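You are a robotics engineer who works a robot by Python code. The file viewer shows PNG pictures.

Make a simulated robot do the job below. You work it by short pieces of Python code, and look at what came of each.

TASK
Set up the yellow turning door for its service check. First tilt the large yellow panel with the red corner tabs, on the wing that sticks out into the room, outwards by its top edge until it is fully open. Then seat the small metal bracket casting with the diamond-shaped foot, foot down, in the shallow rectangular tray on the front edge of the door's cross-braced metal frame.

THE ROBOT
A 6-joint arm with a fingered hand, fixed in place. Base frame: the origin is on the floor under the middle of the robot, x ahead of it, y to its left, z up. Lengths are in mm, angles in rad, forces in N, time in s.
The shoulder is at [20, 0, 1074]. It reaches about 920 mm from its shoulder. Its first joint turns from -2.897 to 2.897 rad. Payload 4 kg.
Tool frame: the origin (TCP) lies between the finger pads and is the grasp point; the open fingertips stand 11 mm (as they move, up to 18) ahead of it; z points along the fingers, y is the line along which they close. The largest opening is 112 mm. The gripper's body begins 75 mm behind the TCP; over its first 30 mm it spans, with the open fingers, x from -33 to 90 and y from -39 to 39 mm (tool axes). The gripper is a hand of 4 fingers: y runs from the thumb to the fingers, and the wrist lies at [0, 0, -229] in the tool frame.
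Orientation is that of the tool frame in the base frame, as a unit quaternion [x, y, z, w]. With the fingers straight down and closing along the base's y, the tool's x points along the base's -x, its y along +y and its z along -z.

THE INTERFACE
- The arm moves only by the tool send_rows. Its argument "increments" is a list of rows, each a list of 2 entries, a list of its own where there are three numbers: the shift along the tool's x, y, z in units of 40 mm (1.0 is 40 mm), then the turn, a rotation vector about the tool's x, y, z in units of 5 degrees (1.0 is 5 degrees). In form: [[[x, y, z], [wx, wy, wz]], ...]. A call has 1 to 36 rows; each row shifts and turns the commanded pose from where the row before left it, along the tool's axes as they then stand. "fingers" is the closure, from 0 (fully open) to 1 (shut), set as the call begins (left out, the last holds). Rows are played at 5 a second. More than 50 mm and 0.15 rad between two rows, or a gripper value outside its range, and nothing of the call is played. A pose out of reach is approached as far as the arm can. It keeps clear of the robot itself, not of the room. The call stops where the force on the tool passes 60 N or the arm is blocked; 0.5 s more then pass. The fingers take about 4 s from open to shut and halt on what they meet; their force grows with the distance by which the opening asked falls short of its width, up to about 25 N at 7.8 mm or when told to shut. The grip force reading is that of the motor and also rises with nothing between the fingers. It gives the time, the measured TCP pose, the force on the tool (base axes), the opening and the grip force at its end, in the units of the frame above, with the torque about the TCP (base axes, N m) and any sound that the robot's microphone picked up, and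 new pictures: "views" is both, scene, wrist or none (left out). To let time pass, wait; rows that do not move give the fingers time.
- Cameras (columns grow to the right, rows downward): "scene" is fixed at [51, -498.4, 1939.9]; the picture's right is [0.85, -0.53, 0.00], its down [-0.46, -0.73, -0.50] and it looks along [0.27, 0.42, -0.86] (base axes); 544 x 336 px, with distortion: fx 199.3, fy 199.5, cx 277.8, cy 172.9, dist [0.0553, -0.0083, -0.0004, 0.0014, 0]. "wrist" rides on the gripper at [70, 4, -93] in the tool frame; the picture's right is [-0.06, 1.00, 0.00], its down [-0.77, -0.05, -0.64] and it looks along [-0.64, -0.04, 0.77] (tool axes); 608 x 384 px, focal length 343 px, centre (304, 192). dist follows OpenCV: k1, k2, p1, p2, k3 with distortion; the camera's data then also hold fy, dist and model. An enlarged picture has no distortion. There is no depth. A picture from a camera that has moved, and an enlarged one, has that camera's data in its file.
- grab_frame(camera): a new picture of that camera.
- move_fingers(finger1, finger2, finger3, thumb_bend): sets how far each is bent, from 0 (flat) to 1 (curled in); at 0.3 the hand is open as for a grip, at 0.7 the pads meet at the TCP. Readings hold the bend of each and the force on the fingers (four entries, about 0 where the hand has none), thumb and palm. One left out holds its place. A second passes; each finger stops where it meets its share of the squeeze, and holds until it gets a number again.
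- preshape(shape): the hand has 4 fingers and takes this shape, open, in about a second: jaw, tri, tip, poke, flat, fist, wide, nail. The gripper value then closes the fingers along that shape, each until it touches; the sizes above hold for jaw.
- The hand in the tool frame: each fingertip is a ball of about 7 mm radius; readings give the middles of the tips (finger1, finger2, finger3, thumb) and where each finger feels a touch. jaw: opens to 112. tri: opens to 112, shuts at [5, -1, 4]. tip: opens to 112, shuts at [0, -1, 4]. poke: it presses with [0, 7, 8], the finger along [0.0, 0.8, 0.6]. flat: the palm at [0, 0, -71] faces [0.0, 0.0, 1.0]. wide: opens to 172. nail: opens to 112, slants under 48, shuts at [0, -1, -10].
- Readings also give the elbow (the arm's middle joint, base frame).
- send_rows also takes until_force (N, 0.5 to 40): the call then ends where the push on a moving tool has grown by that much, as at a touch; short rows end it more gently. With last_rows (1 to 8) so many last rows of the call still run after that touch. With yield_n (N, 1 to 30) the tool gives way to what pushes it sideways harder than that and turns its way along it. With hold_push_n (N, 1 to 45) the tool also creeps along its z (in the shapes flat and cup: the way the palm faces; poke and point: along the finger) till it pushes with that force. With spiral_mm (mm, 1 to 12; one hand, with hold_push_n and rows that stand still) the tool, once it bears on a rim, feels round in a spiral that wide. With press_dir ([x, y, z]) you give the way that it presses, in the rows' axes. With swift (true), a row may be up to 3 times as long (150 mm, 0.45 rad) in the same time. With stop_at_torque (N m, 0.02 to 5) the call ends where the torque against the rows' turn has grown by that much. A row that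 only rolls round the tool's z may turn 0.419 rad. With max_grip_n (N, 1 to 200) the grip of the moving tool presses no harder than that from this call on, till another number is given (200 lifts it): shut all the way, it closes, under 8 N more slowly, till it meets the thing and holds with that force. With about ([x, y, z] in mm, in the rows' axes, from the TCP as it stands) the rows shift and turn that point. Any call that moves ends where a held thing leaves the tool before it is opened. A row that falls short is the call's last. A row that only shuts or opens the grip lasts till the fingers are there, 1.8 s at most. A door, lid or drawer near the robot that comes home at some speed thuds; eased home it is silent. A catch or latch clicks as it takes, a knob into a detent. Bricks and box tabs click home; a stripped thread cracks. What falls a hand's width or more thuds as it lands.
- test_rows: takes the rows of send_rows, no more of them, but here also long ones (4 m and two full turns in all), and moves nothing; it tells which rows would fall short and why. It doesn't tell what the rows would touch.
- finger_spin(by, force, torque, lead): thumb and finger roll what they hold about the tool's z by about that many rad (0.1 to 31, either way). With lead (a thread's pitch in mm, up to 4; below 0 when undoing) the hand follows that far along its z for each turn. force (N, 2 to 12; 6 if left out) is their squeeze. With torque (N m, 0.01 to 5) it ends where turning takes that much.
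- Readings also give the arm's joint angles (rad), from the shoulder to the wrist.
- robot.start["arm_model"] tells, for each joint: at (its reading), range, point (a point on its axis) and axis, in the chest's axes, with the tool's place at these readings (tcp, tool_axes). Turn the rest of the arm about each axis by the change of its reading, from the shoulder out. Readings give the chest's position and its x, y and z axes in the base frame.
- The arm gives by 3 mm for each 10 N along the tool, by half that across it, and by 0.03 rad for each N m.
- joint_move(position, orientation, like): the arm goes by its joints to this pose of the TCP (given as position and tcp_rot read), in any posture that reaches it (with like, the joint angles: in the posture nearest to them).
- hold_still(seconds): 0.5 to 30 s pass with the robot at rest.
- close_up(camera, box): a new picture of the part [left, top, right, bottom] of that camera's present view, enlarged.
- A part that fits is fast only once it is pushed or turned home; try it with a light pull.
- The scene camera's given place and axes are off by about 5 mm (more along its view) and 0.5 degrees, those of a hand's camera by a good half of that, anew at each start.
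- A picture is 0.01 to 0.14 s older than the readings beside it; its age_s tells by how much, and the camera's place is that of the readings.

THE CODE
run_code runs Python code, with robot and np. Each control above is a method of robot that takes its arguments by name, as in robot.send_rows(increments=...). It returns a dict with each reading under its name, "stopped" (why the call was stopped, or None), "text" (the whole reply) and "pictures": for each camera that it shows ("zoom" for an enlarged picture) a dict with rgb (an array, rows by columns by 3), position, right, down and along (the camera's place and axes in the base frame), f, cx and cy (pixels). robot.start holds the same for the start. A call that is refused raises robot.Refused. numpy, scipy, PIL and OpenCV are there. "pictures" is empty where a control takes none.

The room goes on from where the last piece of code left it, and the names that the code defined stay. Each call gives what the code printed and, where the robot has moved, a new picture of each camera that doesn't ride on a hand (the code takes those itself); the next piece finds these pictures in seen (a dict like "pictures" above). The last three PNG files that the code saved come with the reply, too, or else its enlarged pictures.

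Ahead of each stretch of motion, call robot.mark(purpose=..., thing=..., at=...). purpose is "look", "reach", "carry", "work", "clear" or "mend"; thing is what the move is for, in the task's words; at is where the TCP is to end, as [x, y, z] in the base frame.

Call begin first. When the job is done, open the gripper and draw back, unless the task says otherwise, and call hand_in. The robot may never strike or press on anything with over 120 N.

Request:
begin()

```text
The code runs in /workdir/runs/start0.
clock: 0.0
position: [292.2, 20.6, 1291.8]
tcp_rot: [0.0, 1.0, 0.0, 0.0]
wrist_force: [-0.6, 0.5, -0.5]
moment: [-0.01, -0.01, -0.05]
width: 111.9
grip_force: 0.1
shape: jaw
bend: [0.3, 0.3, 0.3, 0.3]
finger forces: [0.0, 0.0, 0.1, 0.1, 0.0, 0.0]
fingertips: [[19.1, 62.0, 4.1], [-0.4, 61.9, 4.7], [-18.6, 61.8, 4.6], [0.5, -63.8, 3.1]]
joint angles: [-0.073, -0.162, 0.0, 1.672, 0.0, 1.632, -1.497]
elbow: [-4.1, -4.6, 1461.2]
chest position: [-0.6, 0.6, 1074.5]
chest axes: [[1.0, 0.0, 0.0], [0.0, 1.0, 0.0], [0.0, 0.0, 1.0]]
at 0 s; pictures: scene
```

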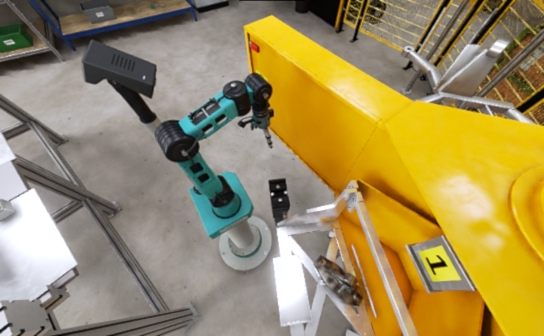

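```python
from PIL import Image
import json
s=robot.start
print({k:v for k,v in s.items() if k not in('pictures','text')})
def save(p,name,scale=1):
    im=Image.fromarray(np.asarray(p['rgb']).astype(np.uint8))
    if scale!=1: im=im.resize((int(im.width*scale),int(im.height*scale)),Image.LANCZOS)
    im.save(name)
def info(p): return {k:v for k,v in p.items() if k!='rgb'}
sc=robot.grab_frame(camera='scene')['pictures']['scene']; save(sc,'scene0.png',2.5); print(info(sc))
w=robot.grab_frame(camera='wrist')['pictures']['wrist']; save(w,'w0.png',2); print(info(w))
```

```text
{'stopped': None, 'clock': 0.0, 'position': [292.2, 20.6, 1291.8], 'tcp_rot': [0.0, 1.0, 0.0, 0.0], 'wrist_force': [-0.6, 0.5, -0.5], 'moment': [-0.01, -0.01, -0.05], 'width': 111.9, 'grip_force': 0.1, 'shape': 'jaw', 'bend': [0.3, 0.3, 0.3, 0.3], 'finger forces': [0.0, 0.0, 0.1, 0.1, 0.0, 0.0], 'fingertips': [[19.1, 62.0, 4.1], [-0.4, 61.9, 4.7], [-18.6, 61.8, 4.6], [0.5, -63.8, 3.1]], 'joint angles': [-0.073, -0.162, 0.0, 1.672, 0.0, 1.632, -1.497], 'elbow': [-4.1, -4.6, 1461.2], 'chest position': [-0.6, 0.6, 1074.5], 'chest axes': [[1.0, 0.0, 0.0], [0.0, 1.0, 0.0], [0.0, 0.0, 1.0]], 'arm_model': {'at': [-0.07313, -0.16266, 0.0, 1.67168, -0.0007, 1.63258, -1.49697], 'range': [[-2.86234, 2.86234], [-1.46608, 2.05949], [0.0, 0.0], [0.03491, 2.56563], [-1.46608, 1.46608], [-2.00713, 2.00713], [-3.00197, 3.00197]], 'point': [[20.0, 0.0, -164.7], [20.0, 0.0, 0.0], [1.2, -1.4, 115.0], [-6.1, -1.9, 389.4], [214.5, 14.2, 440.4], [291.8, 19.9, 445.2], [291.8, 19.9, 375.2]], 'axis': [[0.0, 0.0, -1.0], [-0.073, 0.9973, 0.0], [0.0, 0.0, 0.0], [-0.073, 0.9973, 0.0], [0.0617, 0.0045, -0.9981], [-0.0738, 0.9973, 0.0], [0.0001, 0.0, -1.0]], 'slides': [False, False, False, False, False, False, False], 'tcp': [291.8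, 19.9, 216.5], 'tool_axes': [[-1.0, -0.0001, -0.0001], [-0.0001, 1.0, 0.0], [0.0001, 0.0, -1.0]]}}
{'position': array([  51. , -498.4, 1939.9]), 'right': array([ 0.8468, -0.532 ,  0.    ]), 'down': array([-0.4601, -0.7325, -0.5018]), 'along': array([ 0.2669,  0.4249, -0.865 ]), 'f': 199.3, 'cx': 277.8, 'cy': 172.9, 'fy': 199.5, 'dist': array([ 0.0553, -0.0083, -0.0004,  0.0014,  0.    ]), 'model': 'radial', 'age_s': 0.126}
{'position': array([ 223.3,   24. , 1383.4]), 'right': array([ 6.42e-02,  9.98e-01, -1.00e-04]), 'down': array([ 0.7648, -0.0491,  0.6423]), 'along': array([ 0.641 , -0.0413, -0.7664]), 'f': 343.2, 'cx': 304.0, 'cy': 192.0, 'age_s': 0.117}
at 0 s; pictures: scene0.png, w0.png
```

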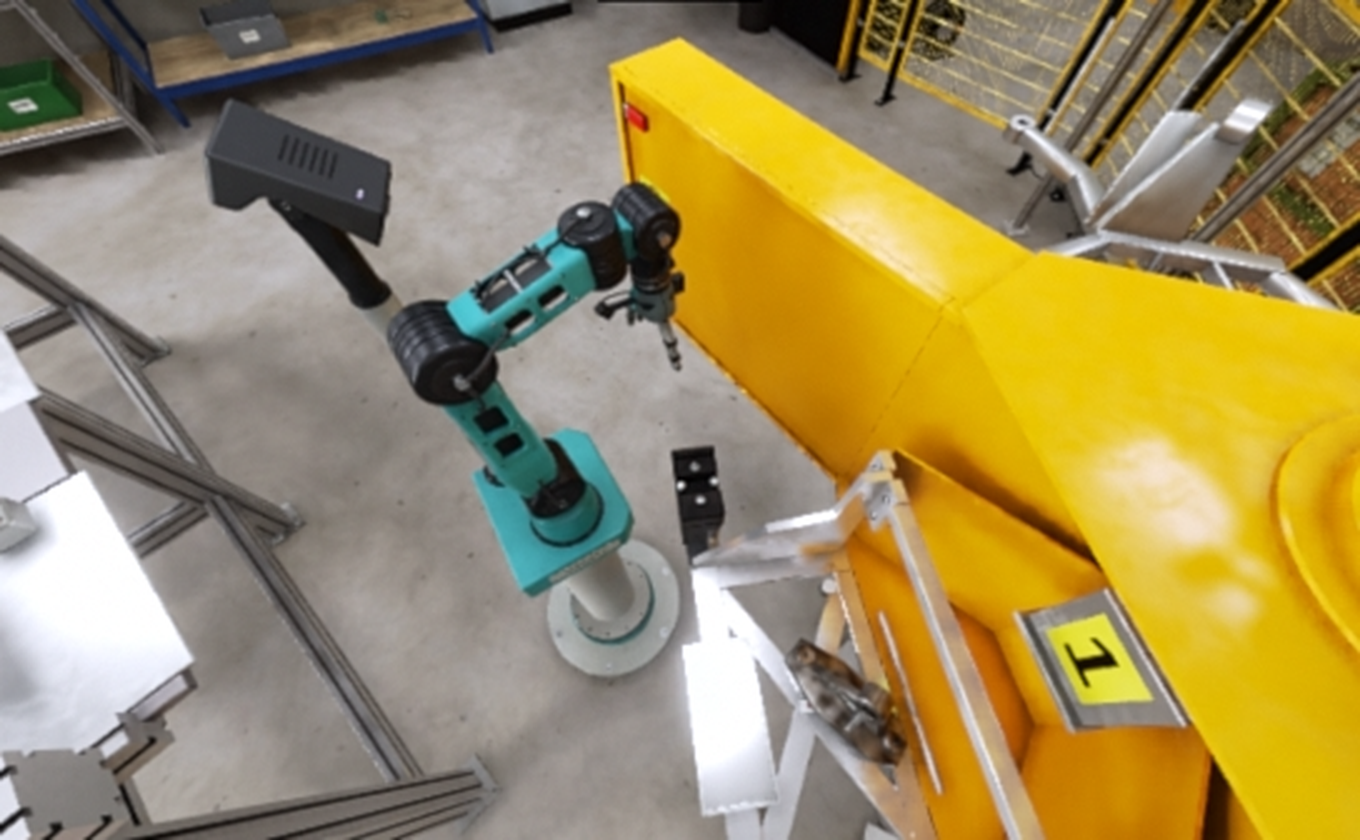

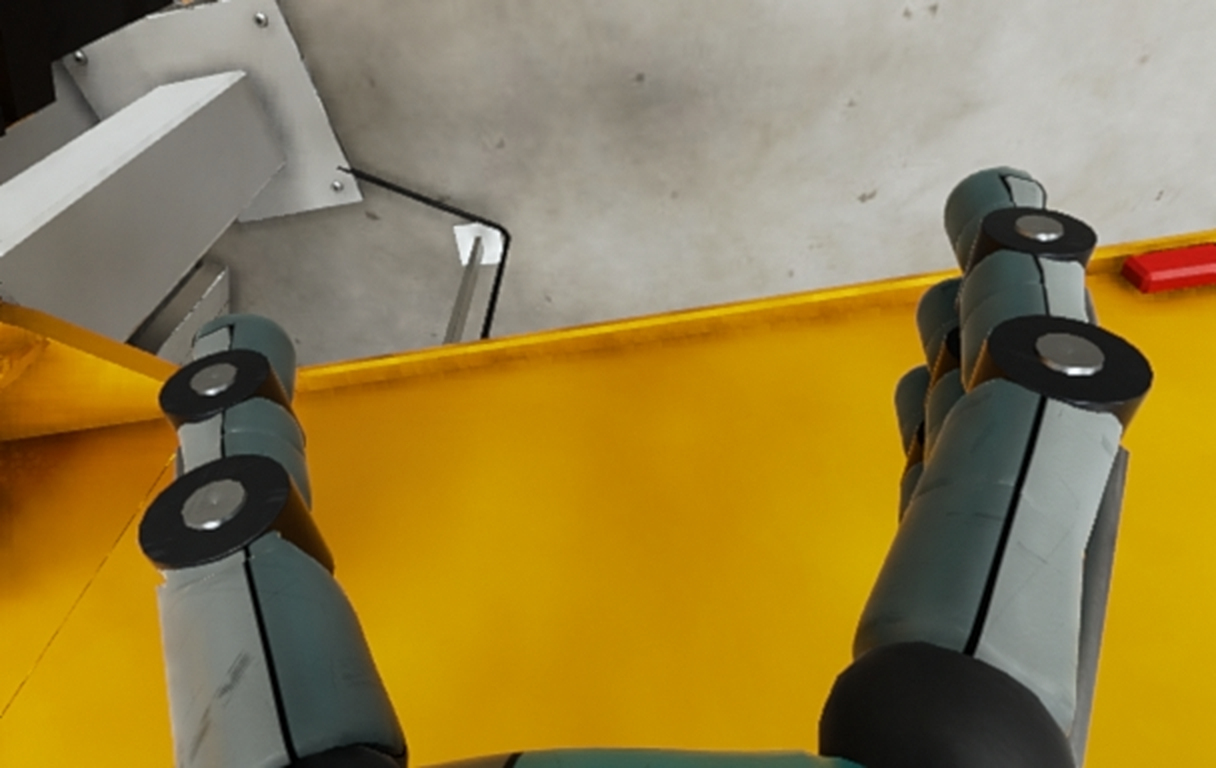

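```python
def zoom(cam,box,name,scale=1):
    p=robot.close_up(camera=cam,box=box)['pictures']['zoom']; save(p,name,scale); print(name,p['rgb'].shape,info(p)); return p
z1=zoom('scene',[230,5,330,85],'z1.png',2)
z2=zoom('scene',[310,70,440,200],'z2.png',2)
z3=zoom('scene',[255,165,425,336],'z3.png',2)
```

```text
z1.png (333, 544, 3) {'position': array([  51. , -498.4, 1939.9]), 'right': array([ 0.8468, -0.532 ,  0.    ]), 'down': array([-0.4601, -0.7325, -0.5018]), 'along': array([ 0.2669,  0.4249, -0.865 ]), 'f': 876.1, 'cx': 262.9, 'cy': 713.0, 'age_s': 0.126}
z2.png (333, 544, 3) {'position': array([  51. , -498.4, 1939.9]), 'right': array([ 0.8468, -0.532 ,  0.    ]), 'down': array([-0.4601, -0.7325, -0.5018]), 'along': array([ 0.2669,  0.4249, -0.865 ]), 'f': 517.4, 'cx': 27.4, 'cy': 262.6, 'age_s': 0.126}
z3.png (333, 544, 3) {'position': array([  51. , -498.4, 1939.9]), 'right': array([ 0.8468, -0.532 ,  0.    ]), 'down': array([-0.4601, -0.7325, -0.5018]), 'along': array([ 0.2669,  0.4249, -0.865 ]), 'f': 399.8, 'cx': 151.3, 'cy': 15.7, 'age_s': 0.126}
at 0 s; pictures: z1.png, z2.png, z3.png
```

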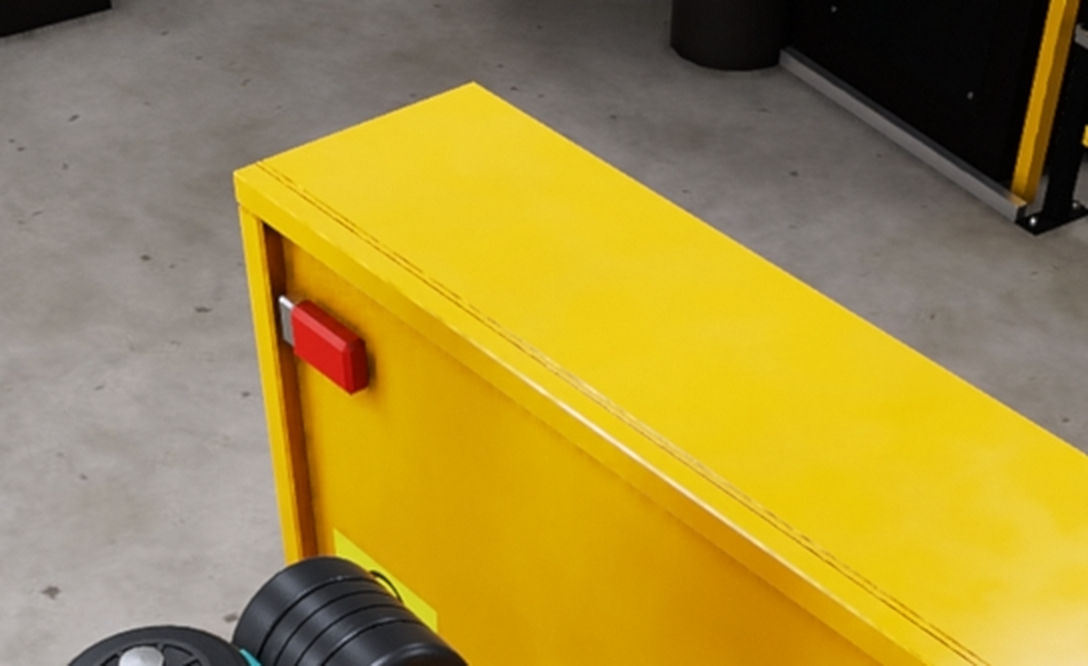

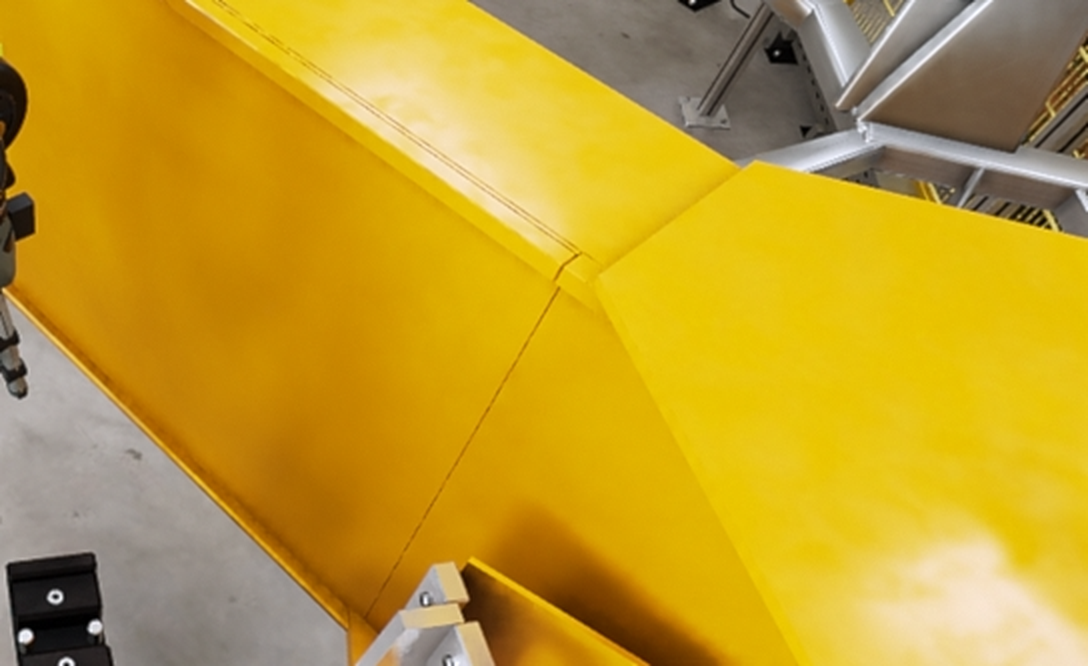

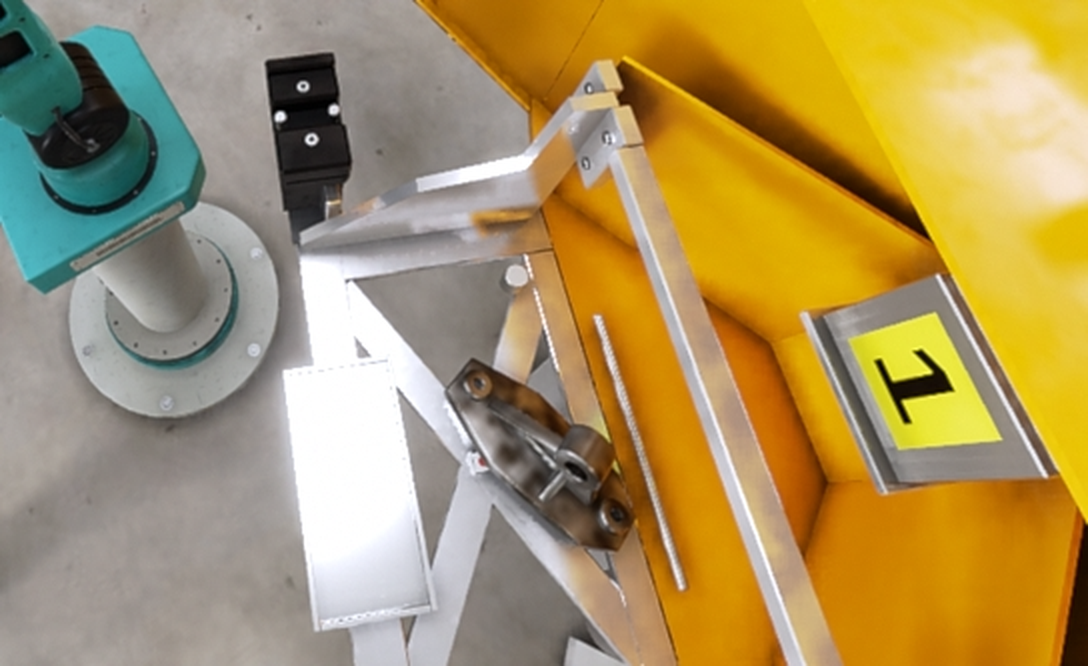

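```python
z4=zoom('scene',[308,250,368,310],'z4.png',2)
z5=zoom('scene',[262,250,322,332],'z5.png',2)
z6=zoom('scene',[350,100,400,140],'z6.png',2)
```

```text
z4.png (333, 544, 3) {'position': array([  51. , -498.4, 1939.9]), 'right': array([ 0.8468, -0.532 ,  0.    ]), 'down': array([-0.4601, -0.7325, -0.5018]), 'along': array([ 0.2669,  0.4249, -0.865 ]), 'f': 1140.4, 'cx': -65.2, 'cy': -432.8, 'age_s': 0.126}
z5.png (333, 544, 3) {'position': array([  51. , -498.4, 1939.9]), 'right': array([ 0.8468, -0.532 ,  0.    ]), 'down': array([-0.4601, -0.7325, -0.5018]), 'along': array([ 0.2669,  0.4249, -0.865 ]), 'f': 848.3, 'cx': 212.4, 'cy': -324.7, 'age_s': 0.126}
z6.png (333, 544, 3) {'position': array([  51. , -498.4, 1939.9]), 'right': array([ 0.8468, -0.532 ,  0.    ]), 'down': array([-0.4601, -0.7325, -0.5018]), 'along': array([ 0.2669,  0.4249, -0.865 ]), 'f': 1672.6, 'cx': -527.9, 'cy': 602.3, 'age_s': 0.126}
at 0 s; pictures: z4.png, z5.png, z6.png
```

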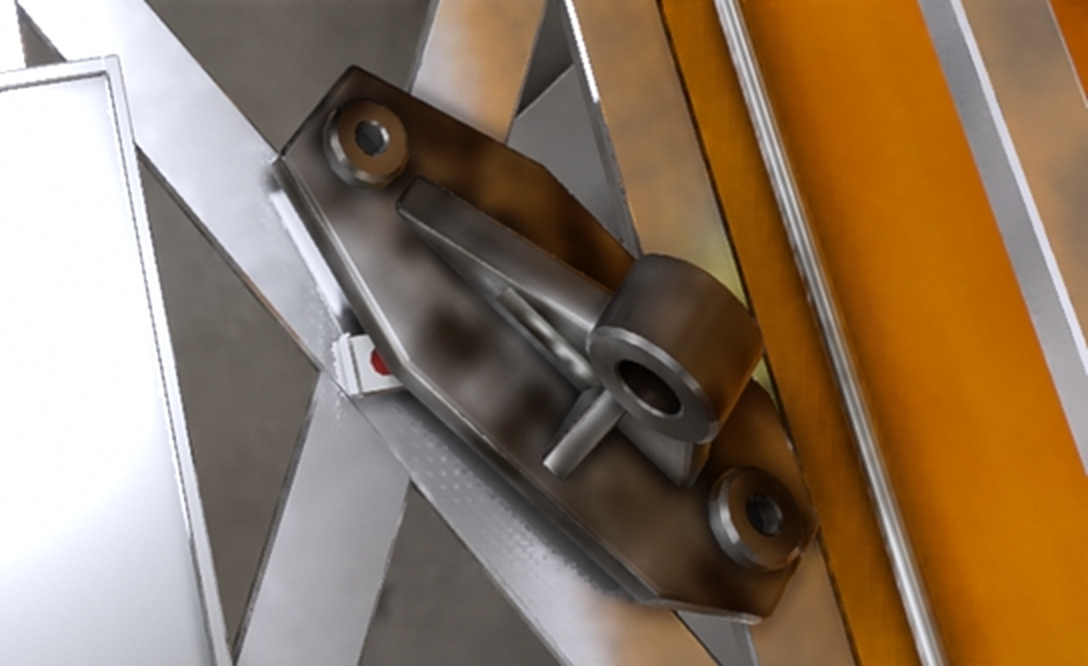

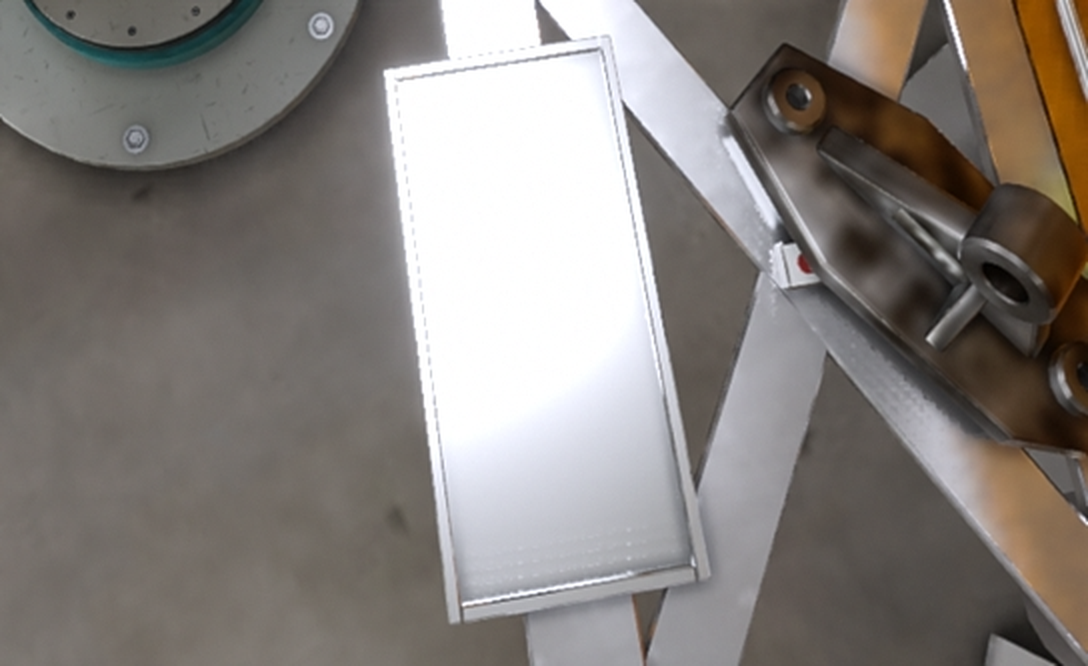

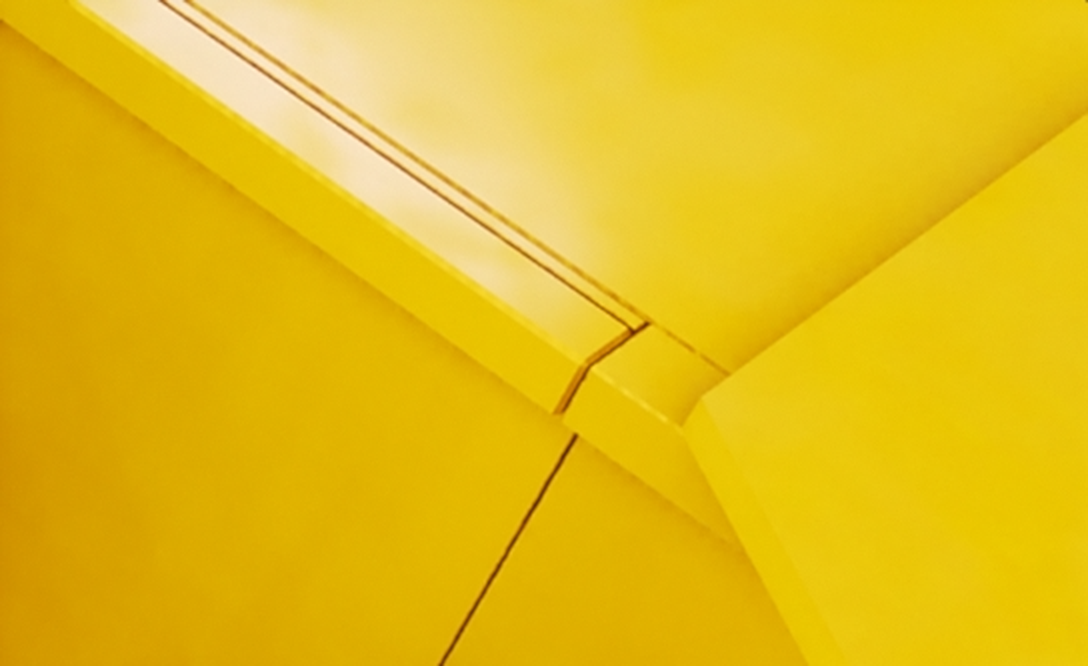

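```python
import cv2
from scipy.spatial.transform import Rotation as Rot
np.set_printoptions(precision=3,suppress=True)
def ray(p,u,v,scale=1):
    # u,v in the saved (scaled) image
    u=(u+0.5)/scale-0.5 if scale!=1 else u; v=(v+0.5)/scale-0.5 if scale!=1 else v
    fy=p.get('fy',p['f'])
    if 'dist' in p:
        K=np.array([[p['f'],0,p['cx']],[0,fy,p['cy']],[0,0,1]])
        x,y=cv2.undistortPoints(np.array([[[u,v]]],float),K,np.array(p['dist']))[0,0]
    else: x,y=(u-p['cx'])/p['f'],(v-p['cy'])/fy
    d=np.array(p['along'])+x*np.array(p['right'])+y*np.array(p['down'])
    return np.array(p['position'],float),d/np.linalg.norm(d)
def proj(p,P,scale=1):
    d=np.array(P,float)-p['position']; z=d@p['along']; x=d@p['right']/z; y=d@p['down']/z
    if 'dist' in p:
        k1,k2,p1,p2,k3=p['dist']; r2=x*x+y*y; g=1+k1*r2+k2*r2*r2
        x,y=x*g+2*p1*x*y+p2*(r2+2*x*x),y*g+p1*(r2+2*y*y)+2*p2*x*y
    u=p['cx']+p['f']*x; v=p['cy']+p.get('fy',p['f'])*y
    return np.array([(u+.5)*scale-.5,(v+.5)*scale-.5])
def onz(r,z): o,d=r; return o+d*(z-o[2])/d[2]
def onplane(r,P,n): o,d=r; return o+d*((np.array(P)-o)@n)/(d@n)
def tri(*rs):
    A=np.zeros((3,3));b=np.zeros(3)
    for o,d in rs: M=np.eye(3)-np.outer(d,d);A+=M;b+=M@o
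    P=np.linalg.solve(A,b); return P,[round(float(np.linalg.norm(np.cross(P-o,d))),1) for o,d in rs]
z7=zoom('wrist',[0,130,200,370],'z7.png',2)
z8=zoom('wrist',[440,90,608,180],'z8.png',2)
z9=zoom('scene',[315,165,365,215],'z9.png',2)
```

```text
z7.png (384, 608, 3) {'position': array([ 223.3,   24. , 1383.4]), 'right': array([ 0.064,  0.998, -0.   ]), 'down': array([ 0.765, -0.049,  0.642]), 'along': array([ 0.641, -0.041, -0.766]), 'f': 549.1, 'cx': 486.4, 'cy': 99.2, 'age_s': 0.117}
z8.png (384, 608, 3) {'position': array([ 223.3,   24. , 1383.4]), 'right': array([ 0.064,  0.998, -0.   ]), 'down': array([ 0.765, -0.049,  0.642]), 'along': array([ 0.641, -0.041, -0.766]), 'f': 1242.0, 'cx': -492.2, 'cy': 398.3, 'age_s': 0.117}
z9.png (333, 544, 3) {'position': array([  51. , -498.4, 1939.9]), 'right': array([ 0.847, -0.532,  0.   ]), 'down': array([-0.46 , -0.733, -0.502]), 'along': array([ 0.267,  0.425, -0.865]), 'f': 1333.2, 'cx': -140.2, 'cy': 52.4, 'age_s': 0.126}
at 0 s; pictures: z7.png, z8.png, z9.png
```

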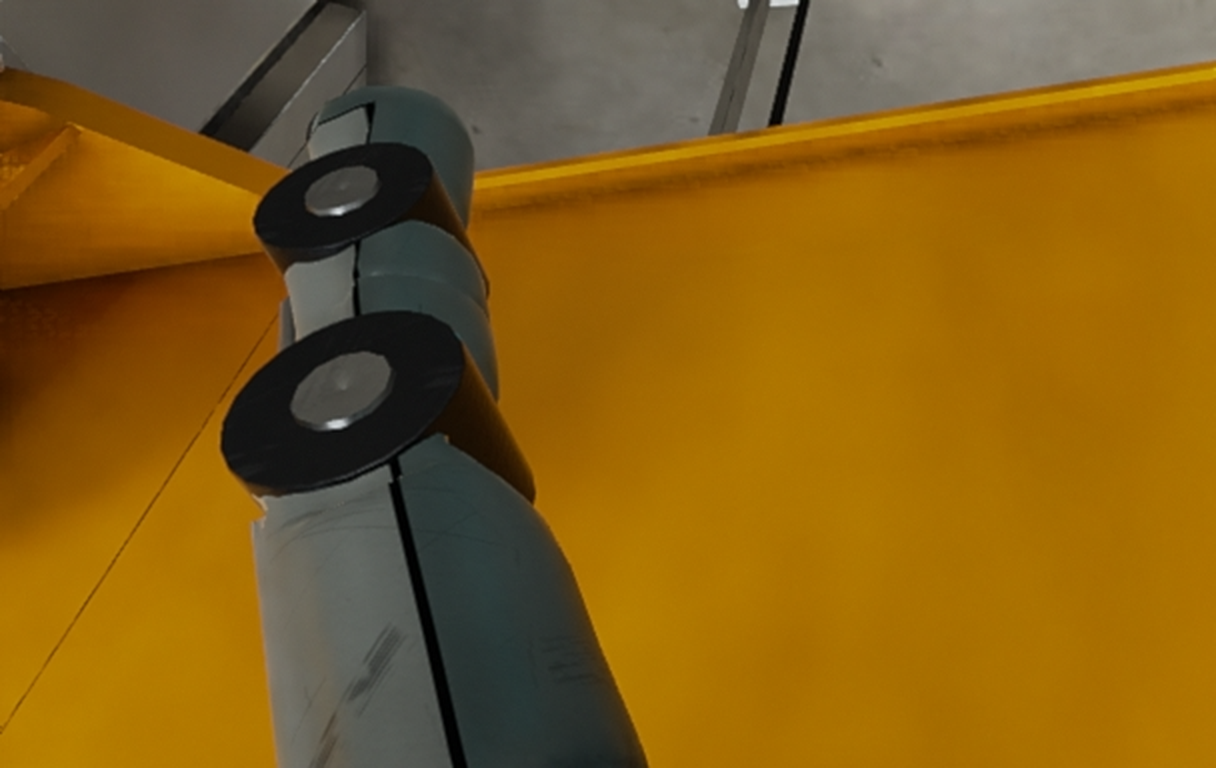

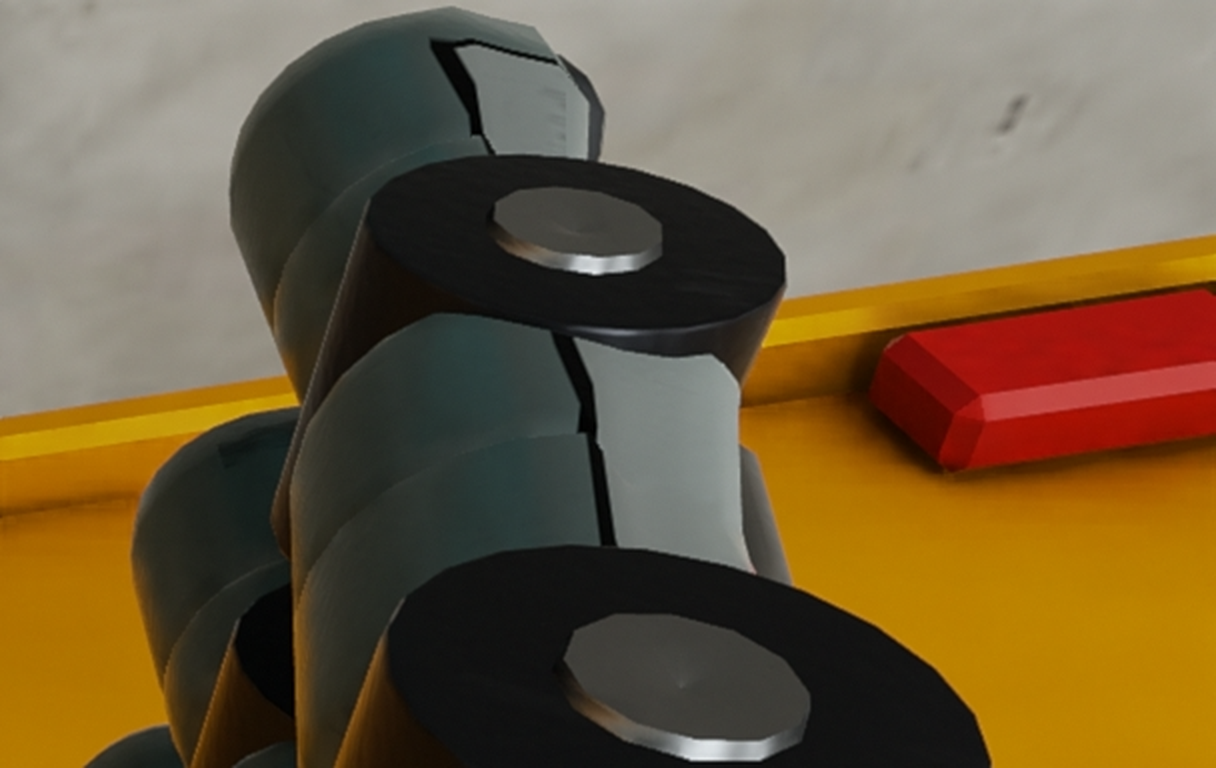

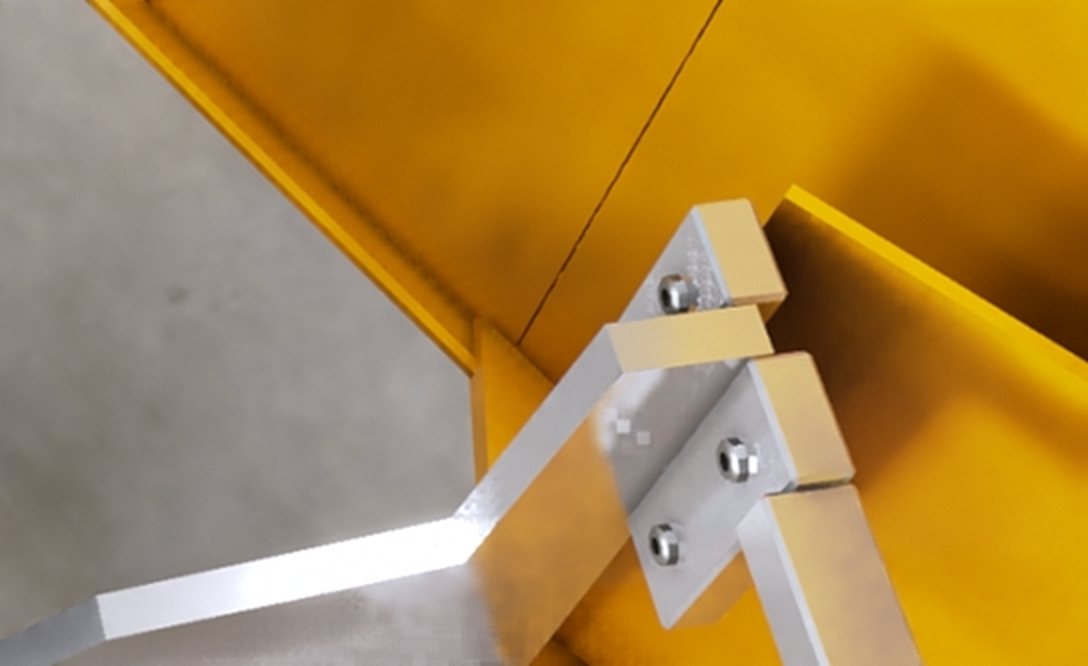

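```python
def plane2(r1,r2):
    n=np.cross(r1[1],r2[1]); return r1[0],n/np.linalg.norm(n)
def line(pl1,pl2):
    d=np.cross(pl1[1],pl2[1]); d/=np.linalg.norm(d)
    P=np.linalg.solve(np.array([pl1[1],pl2[1],d]),np.array([pl1[0]@pl1[1],pl2[0]@pl2[1],0])); return P,d
# seam
S=line(plane2(ray(z7,277,317,2),ray(z7,2,731,2)),plane2(ray(z9,520,344,2),ray(z6,576,435,2)))
print('seam',S[1],[onz(S,z) for z in(800,1000,1400)])
# lower outer edge
B=line(plane2(ray(z7,476,172,2),ray(z8,1215,236,2)),plane2(ray(z9,472,376,2),ray(z2,5,293,2)))
print('bottom',B[1],[onplane(B,[0,y,0],np.array([0,1,0])) for y in(-200,0,400)])
Pt,_=tri(S,ray(z6,576,435,2)); print(Pt,_)
for z in (1400,1420,1440,1460,1480,1500):
    print(z,'front top',onz(ray(z6,583,364,2),z),onz(ray(z1,234,173,2),z),'back',onz(ray(z6,633,331,2),z),onz(ray(z1,257,164,2),z))
```

```text
seam [-0.003  0.008  1.   ] [array([ 543.035, -295.497,  800.   ]), array([ 542.402, -293.891, 1000.   ]), array([ 541.137, -290.68 , 1400.   ])]
bottom [-0.07   0.995 -0.067] [array([ 512.464, -200.   ,  999.461]), array([498.321,   0.   , 986.071]), array([470.035, 400.   , 959.292])]
[ 540.908 -290.098 1472.615] [0.0, 0.0]
1400 front top [ 633.629 -243.711 1400.   ] [ 536.238  608.746 1400.   ] back [ 650.209 -242.527 1400.   ] [ 553.177  610.96  1400.   ]
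1420 front top [ 612.046 -253.146 1420.   ] [ 518.263  567.733 1420.   ] back [ 628.012 -252.005 1420.   ] [ 534.574  569.865 1420.   ]
1440 front top [ 590.463 -262.58  1440.   ] [ 500.287  526.72  1440.   ] back [ 605.815 -261.484 1440.   ] [ 515.972  528.77  1440.   ]
1460 front top [ 568.88  -272.015 1460.   ] [ 482.312  485.707 1460.   ] back [ 583.618 -270.963 1460.   ] [ 497.369  487.675 1460.   ]
1480 front top [ 547.297 -281.45  1480.   ] [ 464.337  444.694 1480.   ] back [ 561.421 -280.441 1480.   ] [ 478.766  446.58  1480.   ]
1500 front top [ 525.715 -290.884 1500.   ] [ 446.362  403.681 1500.   ] back [ 539.224 -289.92  1500.   ] [ 460.164  405.485 1500.   ]
at 0 s; pictures: none, as the robot has not moved
```

```python
from scipy.optimize import least_squares
am=s['arm_model']; CH=np.array([0,0,1074.5])
q0=np.array(am['at']); rng=np.array(am['range']); PT=np.array(am['point']); AX=np.array(am['axis'])
idx=[0,1,3,4,5,6]
def fk(q,all=False):
    R=np.eye(3);t=np.zeros(3);pts=[]
    for i in idx:
        pts.append(R@PT[i]+t+CH)
        Ri=Rot.from_rotvec(AX[i]/np.linalg.norm(AX[i])*(q[i]-q0[i])).as_matrix()
        t=t+R@(PT[i]-Ri@PT[i]);R=R@Ri
    P=R@np.array(am['tcp'])+t+CH; RR=R@np.array(am['tool_axes']).T
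    return (P,RR,pts) if all else (P,RR)
def ik(P,R,qi=q0):
    def f(x):
        q=np.zeros(7);q[idx]=x;p,r=fk(q)
        return np.r_[p-P,300*Rot.from_matrix(r@R.T).as_rotvec()]
    x0=np.clip(np.array(qi)[idx],rng[idx,0]+1e-3,rng[idx,1]-1e-3)
    r=least_squares(f,x0,bounds=(rng[idx,0],rng[idx,1]))
    q=np.zeros(7);q[idx]=r.x;return q,np.linalg.norm(r.fun)
a=onz(ray(z6,583,364,2),1500);b=onz(ray(z1,234,173,2),1500)
e=(b-a)/np.linalg.norm(b-a); up=np.array([0,0,1.]); n=np.cross(e,up); print(e,n)
sp=onz(S,1470)
for nm,uv in dict(ft=(584,365),bk=(633,331),bk2=(648,323),fb=(555,412),ft2=(591,370),fb2=(563,416),pan=(576,435)).items():
    P=onplane(ray(z6,*uv,2),sp,e); print(nm,P,(P-sp)@n)
# bottom edge, on plane of the rail's front
for r_ in (ray(z7,476,172,2),ray(z8,1215,236,2),ray(z9,472,376,2),ray(z2,5,293,2)):
    print(onplane(r_,sp-15*n,n))
def pose(sv,th,pitch0=0,follow=1,yaw=0):
    H=a+e*sv+n*14;H[2]=975
    G=a+e*sv+n*3-up*9
    Rr=Rot.from_rotvec(-e*np.radians(th)).as_matrix()
    R0=np.c_[e,up,n]
    R=Rot.from_rotvec(-e*np.radians(th*follow-pitch0)).as_matrix()@Rot.from_rotvec(up*np.radians(yaw)).as_matrix()@R0
    return H+Rr@(G-H),R
for sv in (100,350,500,620):
    q=q0
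    for th in (0,10,20,30,40,50,60):
        P,R=pose(sv,th); q,err=ik(P,R,q); print(sv,th,P.round(),q.round(2),round(err,1))
```

```text
[-0.114  0.994  0.   ] [ 0.994  0.114 -0.   ]
ft [ 523.494 -292.109 1502.032] -17.535087479327835
bk [ 537.97  -290.455 1501.13 ] -2.9649869749057447
bk2 [ 543.204 -289.857 1499.786] 2.3026024224859456
fb [ 522.844 -292.183 1490.685] -18.189025263219566
ft2 [ 528.468 -291.541 1497.575] -12.528660779271334
fb2 [ 528.102 -291.583 1486.169] -12.897076033684154
pan [ 540.837 -290.128 1472.682] -0.07933120390912522
[ 517.843 -220.307  995.065]
[448.181 389.432 992.986]
[ 525.91  -290.924  992.163]
[ 461.856  269.739 1001.183]
100 0 [ 517. -191. 1491.] [ 0.86  0.09  0.    1.49 -0.98 -0.01 -0.01] 0.0
100 10 [ 428. -201. 1481.] [ 1.15 -0.    0.    1.81 -1.31 -0.24 -0.23] 0.0
100 20 [ 343. -211. 1456.] [ 1.31 -0.08  0.    2.08 -1.47 -0.38 -0.41] 48.3
100 30 [ 262. -220. 1416.] [ 1.38 -0.19  0.    2.31 -1.47 -0.52 -0.46] 126.6
100 40 [ 190. -229. 1363.] [ 1.43 -0.3   0.    2.52 -1.47 -0.69 -0.46] 203.6
100 50 [ 129. -236. 1298.] [ 1.52 -0.32  0.    2.57 -1.47 -0.8  -0.34] 279.9
100 60 [  79. -241. 1223.] [ 1.64 -0.28  0.    2.57 -1.47 -0.9  -0.19] 357.8
350 0 [ 489.   57. 1491.] [-0.14 -0.25  0.    1.84  0.02 -0.02  0.  ] 0.0
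350 10 [ 400.   47. 1481.] [-0.16 -0.48  0.    2.16  0.05 -0.28  0.01] 0.0
350 20 [ 314.   37. 1456.] [ 0.55 -0.7   0.    2.46 -0.73 -0.5  -0.14] 1.5
350 30 [ 234.   28. 1416.] [-0.07 -0.94  0.    2.57 -0.05 -0.49 -0.  ] 43.4
350 40 [ 162.   20. 1363.] [-0.07 -1.3   0.    2.57 -0.03 -0.18  0.01] 109.3
350 50 [ 100.   13. 1298.] [-0.09 -1.47  0.    2.57 -0.02 -0.07  0.01] 173.9
350 60 [  50.    7. 1223.] [-0.1  -1.47  0.    2.57 -0.02 -0.14  0.01] 265.8
500 0 [ 472.  206. 1491.] [-0.86 -0.09  0.    1.7   0.75 -0.03  0.03] 0.0
500 10 [ 383.  196. 1481.] [-1.21 -0.22  0.    2.02  1.14 -0.27  0.21] 0.0
500 20 [ 297.  186. 1456.] [-1.48 -0.29  0.    2.3   1.47 -0.41  0.44] 35.1
500 30 [ 217.  177. 1416.] [-1.5  -0.42  0.    2.56  1.47 -0.61  0.52] 112.2
500 40 [ 145.  169. 1363.] [-1.57 -0.47  0.    2.57  1.47 -0.7   0.41] 194.1
500 50 [  83.  162. 1298.] [-1.67 -0.5   0.    2.57  1.47 -0.8   0.27] 281.9
500 60 [  33.  156. 1223.] [-1.79 -0.49  0.    2.57  1.47 -0.93  0.1 ] 369.4
620 0 [ 458.  325. 1491.] [-1.14  0.15  0.    1.41  1.03  0.   -0.  ] 0.0
620 10 [ 369.  315. 1481.] [-1.4   0.07  0.    1.73  1.33 -0.23  0.22] 0.0
620 20 [ 284.  305. 1456.] [-1.55 -0.02  0.    2.01  1.47 -0.37  0.4 ] 50.4
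620 30 [ 203.  296. 1416.] [-1.63 -0.12  0.    2.23  1.47 -0.5   0.45] 128.3
620 40 [ 131.  288. 1363.] [-1.7  -0.21  0.    2.43  1.47 -0.65  0.45] 205.5
620 50 [  69.  281. 1298.] [-1.77 -0.27  0.    2.57  1.47 -0.79  0.37] 279.9
620 60 [  20.  275. 1223.] [-1.88 -0.23  0.    2.57  1.47 -0.89  0.21] 354.6
at 0 s; pictures: none, as the robot has not moved
```

```python
z10=zoom('scene',[70,30,270,230],'z10.png',2)
z11=zoom('scene',[238,15,278,60],'z11.png',2)
for uv in [(293,310),(350,348),(352,392),(295,352)]:
    P=onplane(ray(z1,*uv,2),sp-12*n,n); print('tab',P,(P-a)@e)
def pose(sv,th,rel=0,yaw=0):
    H=a+e*sv+n*14;H[2]=995
    G=a+e*sv+n*3-up*8
    Rr=Rot.from_rotvec(-e*np.radians(th)).as_matrix()
    R0=np.c_[e,up,n]
    R=Rot.from_rotvec(-e*np.radians(th-rel)).as_matrix()@Rot.from_rotvec(up*np.radians(yaw)).as_matrix()@R0
    return H+Rr@(G-H),R
for sv in (350,500,560,620,660):
  for yaw in (0,20,30,40,50):
    out=[]
    for rel in (0,15):
        q=q0;last=None
        for th in range(0,61,2):
            P,R=pose(sv,th,rel,yaw); q,err=ik(P,R,q)
            if err>1: break
            last=(th,q.round(2))
        out.append(last)
    print(sv,yaw,out)
```

```text
z10.png (333, 544, 3) {'position': array([  51. , -498.4, 1939.9]), 'right': array([ 0.847, -0.532,  0.   ]), 'down': array([-0.46 , -0.733, -0.502]), 'along': array([ 0.267,  0.425, -0.865]), 'f': 338.5, 'cx': 447.5, 'cy': 236.2, 'age_s': 0.126}
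z11.png (333, 544, 3) {'position': array([  51. , -498.4, 1939.9]), 'right': array([ 0.847, -0.532,  0.   ]), 'down': array([-0.46 , -0.733, -0.502]), 'along': array([ 0.267,  0.425, -0.865]), 'f': 1568.1, 'cx': 425.7, 'cy': 1204.4, 'age_s': 0.126}
tab [ 453.654  367.963 1449.099] 662.7686653586746
tab [ 459.372  317.906 1451.38 ] 612.3861452285773
tab [ 459.192  319.487 1428.895] 613.9775726516897
tab [ 453.36   370.537 1427.104] 665.3591121078326
350 0 [(24, array([ 0.02, -0.76,  0.  ,  2.55, -0.16, -0.64, -0.04])), (30, array([-0.06, -0.96,  0.  ,  2.55, -0.05, -0.27, -0.  ]))]
350 20 [(14, array([ 0.86, -0.34,  0.  ,  2.2 , -1.4 , -0.29, -0.37])), (14, array([ 0.89, -0.37,  0.  ,  1.98, -1.35,  0.01, -0.03]))]
350 30 [(10, array([ 0.77, -0.17,  0.  ,  1.96, -1.45, -0.18, -0.31])), (10, array([ 0.77, -0.18,  0.  ,  1.75, -1.41,  0.07,  0.04]))]
350 40 [(4, array([ 0.65,  0.05,  0.  ,  1.61, -1.46, -0.06, -0.13])), (2, array([ 0.6 ,  0.13,  0.  ,  1.28, -1.45,  0.2 ,  0.32]))]
350 50 [None, None]
500 0 [(16, array([-1.45, -0.23,  0.  ,  2.19,  1.46, -0.35,  0.41])), (16, array([-1.5 , -0.28,  0.  ,  1.97,  1.39, -0.04,  0.12]))]
500 20 [(24, array([-1.72, -0.49,  0.  ,  2.56,  1.46, -0.51,  0.39])), (22, array([-1.68, -0.57,  0.  ,  2.27,  1.23, -0.16,  0.09]))]
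500 30 [(24, array([ 0.22, -0.6 ,  0.  ,  2.51, -1.04, -0.55, -0.53])), (32, array([-0.17, -0.86,  0.  ,  2.57, -0.51, -0.37, -0.22]))]
500 40 [(20, array([ 0.42, -0.41,  0.  ,  2.33, -1.37, -0.35, -0.59])), (22, array([ 0.57, -0.51,  0.  ,  2.24, -1.4 , -0.12, -0.24]))]
500 50 [(16, array([ 0.4 , -0.23,  0.  ,  2.1 , -1.47, -0.22, -0.51])), (18, array([ 0.47, -0.3 ,  0.  ,  2.03, -1.46, -0.05, -0.2 ]))]
560 0 [(14, array([-1.45, -0.08,  0.  ,  2.  ,  1.43, -0.31,  0.36])), (16, array([-1.55, -0.12,  0.  ,  1.85,  1.44, -0.04,  0.15]))]
560 20 [(22, array([-1.6 , -0.32,  0.  ,  2.39,  1.34, -0.53,  0.39])), (24, array([-1.82, -0.38,  0.  ,  2.27,  1.41, -0.21,  0.26]))]
560 30 [(26, array([-1.64, -0.45,  0.  ,  2.53,  1.21, -0.64,  0.28])), (28, array([-2.02, -0.5 ,  0.  ,  2.44,  1.45, -0.26,  0.26]))]
560 40 [(28, array([-0.25, -0.57,  0.  ,  2.54, -0.78, -0.68, -0.63])), (30, array([-1.97, -0.65,  0.  ,  2.49,  1.21, -0.31,  0.09]))]
560 50 [(26, array([ 0.22, -0.42,  0.  ,  2.45, -1.42, -0.39, -0.84])), (28, array([ 0.33, -0.54,  0.  ,  2.4 , -1.38, -0.21, -0.46]))]
620 0 [(12, array([-1.44,  0.06,  0.  ,  1.78,  1.4 , -0.27,  0.28])), (16, array([-1.58,  0.03,  0.  ,  1.68,  1.47, -0.03,  0.14]))]
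620 20 [(22, array([-1.63, -0.15,  0.  ,  2.27,  1.4 , -0.53,  0.45])), (24, array([-1.77, -0.22,  0.  ,  2.15,  1.38, -0.23,  0.31]))]
620 30 [(26, array([-1.67, -0.25,  0.  ,  2.44,  1.32, -0.65,  0.41])), (30, array([-1.96, -0.29,  0.  ,  2.4 ,  1.47, -0.33,  0.42]))]
620 40 [(30, array([-1.65, -0.37,  0.  ,  2.55,  1.1 , -0.77,  0.23])), (34, array([-2.08, -0.37,  0.  ,  2.57,  1.45, -0.4 ,  0.43]))]
620 50 [(32, array([-0.63, -0.49,  0.  ,  2.55, -0.59, -0.78, -0.73])), (34, array([-1.58, -0.56,  0.  ,  2.51,  0.65, -0.52, -0.03]))]
660 0 [(12, array([-1.47,  0.16,  0.  ,  1.65,  1.42, -0.25,  0.25])), (14, array([-1.54,  0.14,  0.  ,  1.48,  1.42,  0.01,  0.05]))]
660 20 [(22, array([-1.64, -0.05,  0.  ,  2.17,  1.41, -0.52,  0.45])), (26, array([-1.82, -0.09,  0.  ,  2.12,  1.46, -0.26,  0.39]))]
660 30 [(26, array([-1.67, -0.14,  0.  ,  2.35,  1.34, -0.65,  0.44])), (30, array([-1.91, -0.18,  0.  ,  2.31,  1.42, -0.36,  0.44]))]
660 40 [(32, array([-1.77, -0.17,  0.  ,  2.55,  1.43, -0.78,  0.53])), (34, array([-1.97, -0.25,  0.  ,  2.48,  1.37, -0.47,  0.45]))]
660 50 [(34, array([-1.49, -0.37,  0.  ,  2.55,  0.65, -0.89, -0.1 ])), (36, array([-1.84, -0.39,  0.  ,  2.53,  1.02, -0.58,  0.2 ]))]
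at 0 s; pictures: z10.png, z11.png
```

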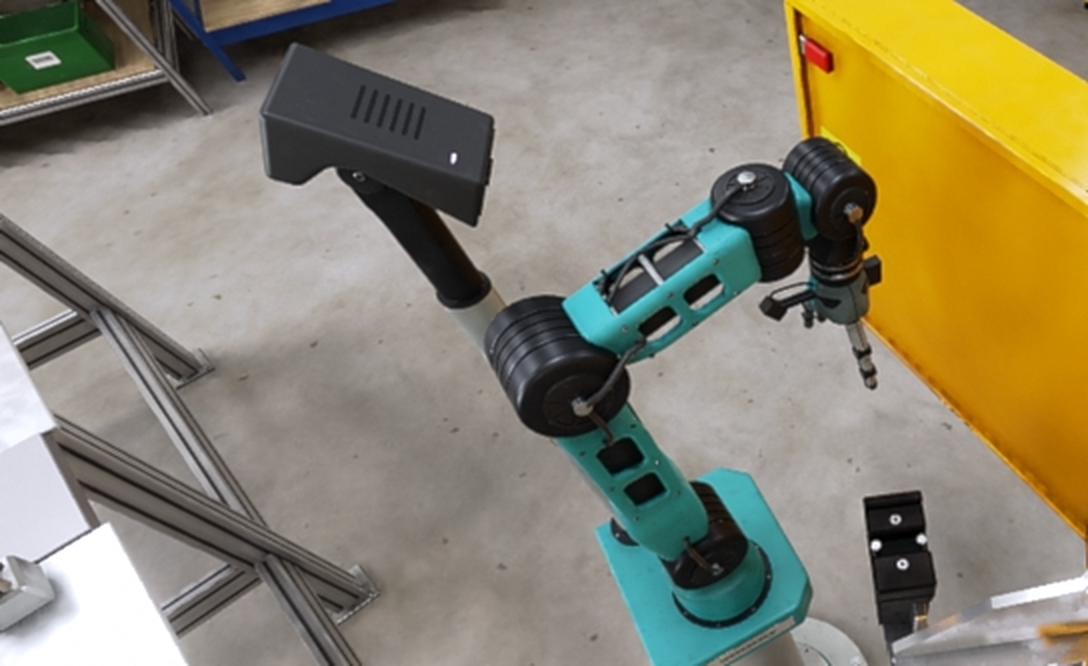

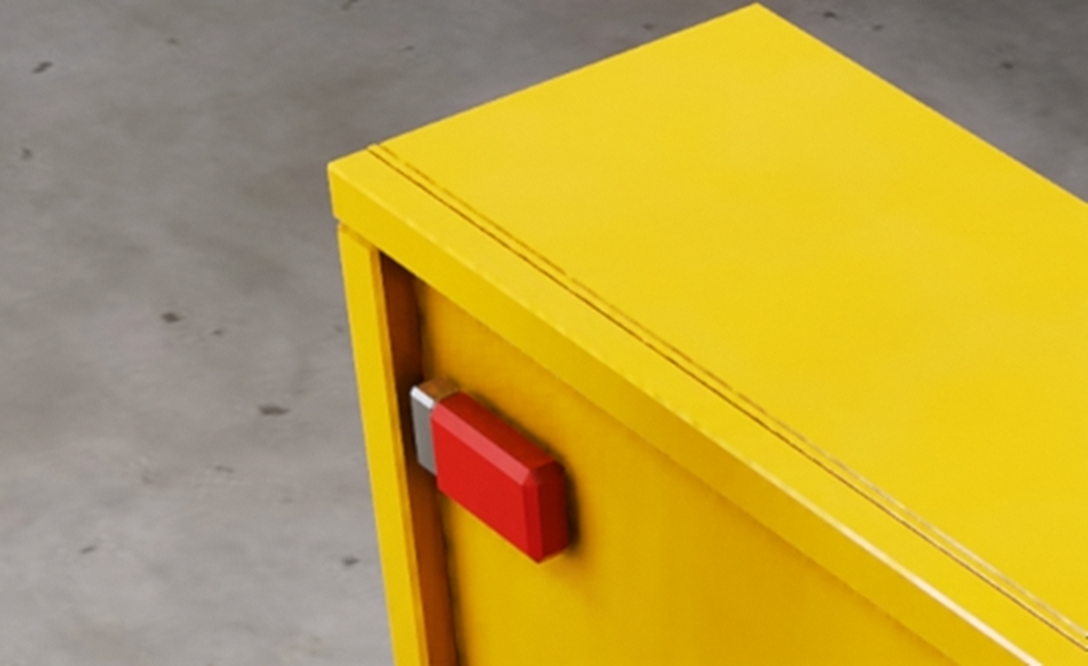

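```python
def rows_from(P,R,poses):
    rows=[]
    for P2,R2 in poses:
        rows.append([(R.T@(P2-P)/40).tolist(),(np.degrees(Rot.from_matrix(R.T@R2).as_rotvec())/5).tolist()]);P,R=P2,R2
    return rows
cP=np.array(s['position']);cR=Rot.from_quat(s['tcp_rot']).as_matrix()
def interp(P,R,P2,R2,k):
    rv=Rot.from_matrix(R.T@R2).as_rotvec()
    return [(P+(P2-P)*t,R@Rot.from_rotvec(rv*t).as_matrix()) for t in np.linspace(0,1,k+1)[1:]]
for sv,yaw,rel in ((350,0,0),(350,0,15),(500,25,0),(590,40,0),(590,40,15),(640,50,0)):
    P,R=pose(sv,0,rel,yaw)
    ps=interp(cP,cR,P,R,4)+[pose(sv,th,rel,yaw) for th in range(2,42,2)]
    r=robot.test_rows(increments=rows_from(cP,cR,ps)); print(sv,yaw,rel,r['text'][:600],'\n')
```

```text
350 0 0 would fall short: row 1, 2, 3, 4, 5, 6, 7, 8, 9, 10, 11, 12, 13, 14, 15, 16, 17, 18, 19, 20, 21, 22, 23, 24 (row 1: the arm can't take that pose from this posture; short by 68.0 mm and 0.489 rad; no clear posture reaches the last pose from here)
fingertips at the last pose, as now bent (base frame): [[137.0, 35.0, 1418.0], [139.0, 16.0, 1418.0], [141.0, -2.0, 1418.0], [218.0, 25.0, 1320.0]] 

350 0 15 would fall short: row 1, 2, 3, 4, 5, 6, 7, 8, 9, 10, 11, 12, 13, 14, 15, 16, 17, 18, 19, 20, 21, 22, 23, 24 (row 1: joint 4 at its end (1 is at the shoulder); short by 24.0 mm and 0.175 rad; no clear posture reaches the last pose from here; it does with the tool turned by [-0.052, 0.524, 0.0] rad about the base axes)
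fingertips at the last pose, as now bent (base frame): [[150.0, 37.0, 1425.0], [152.0, 18.0, 1425.0], [154.0, -1.0, 1425.0], [203.0, 24.0, 1310.0]] 

500 25 0 would fall short: row 1, 2, 3, 4, 5, 6, 7, 8, 9, 10, 11, 12, 13, 14, 15, 16, 17, 18, 19, 20, 21, 22, 23, 24 (row 1: the arm can't take that pose from this posture; short by 78.0 mm and 0.419 rad; no clear posture reaches the last pose from here)
fingertips at the last pose, as now bent (base frame): [[113.0, 184.0, 1413.0], [121.0, 167.0, 1418.0], [129.0, 151.0, 1423.0], [200.0, 175.0, 1320.0]] 

590 40 0 would fall short: row 1, 2, 3, 4, 5, 6, 7, 8, 9, 10, 11, 12, 13, 14, 15, 16, 17, 18, 19, 20, 21, 22, 23, 24 (row 1: joint 4 at its end (1 is at the shoulder); short by 26.0 mm and 0.122 rad; no clear posture reaches the last pose from here; it does with the tool turned by [-0.297, 0.367, -0.209] rad about the base axes)
fingertips at the last pose, as now bent (base frame): [[99.0, 271.0, 1409.0], [110.0, 257.0, 1417.0], [121.0, 244.0, 1425.0], [189.0, 265.0, 1320.0]] 

590 40 15 would fall short: row 2, 3, 4, 5, 6, 7, 8, 9, 10, 11, 12, 13, 14, 15, 16, 17, 18, 19, 20, 21, 22, 23, 24 (row 2: joint 4 at its end (1 is at the shoulder); short by 91.0 mm and 0.384 rad; no clear posture reaches the last pose from here; it does with the tool turned by [-0.349, 0.367, -0.14] rad about the base axes)
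fingertips at the last pose, as now bent (base frame): [[110.0, 273.0, 1419.0], [123.0, 260.0, 1424.0], [135.0, 247.0, 1430.0], [175.0, 265.0, 1309.0]] 

640 50 0 would fall short: row 1, 2, 3, 4, 5, 6, 7, 8, 9, 10, 11, 12, 13, 14, 15, 16, 17, 18, 19, 20, 21, 22, 23, 24 (row 1: joint 4 at its end (1 is at the shoulder); short by 18.0 mm and 0.07 rad; no clear posture reaches the last pose from here; it does with the tool turned by [-0.471, 0.192, 0.105] rad about the base axes)
fingertips at the last pose, as now bent (base frame): [[91.0, 320.0, 1408.0], [104.0, 309.0, 1417.0], [116.0, 298.0, 1426.0], [183.0, 317.0, 1320.0]]
at 0 s; pictures: scene
```

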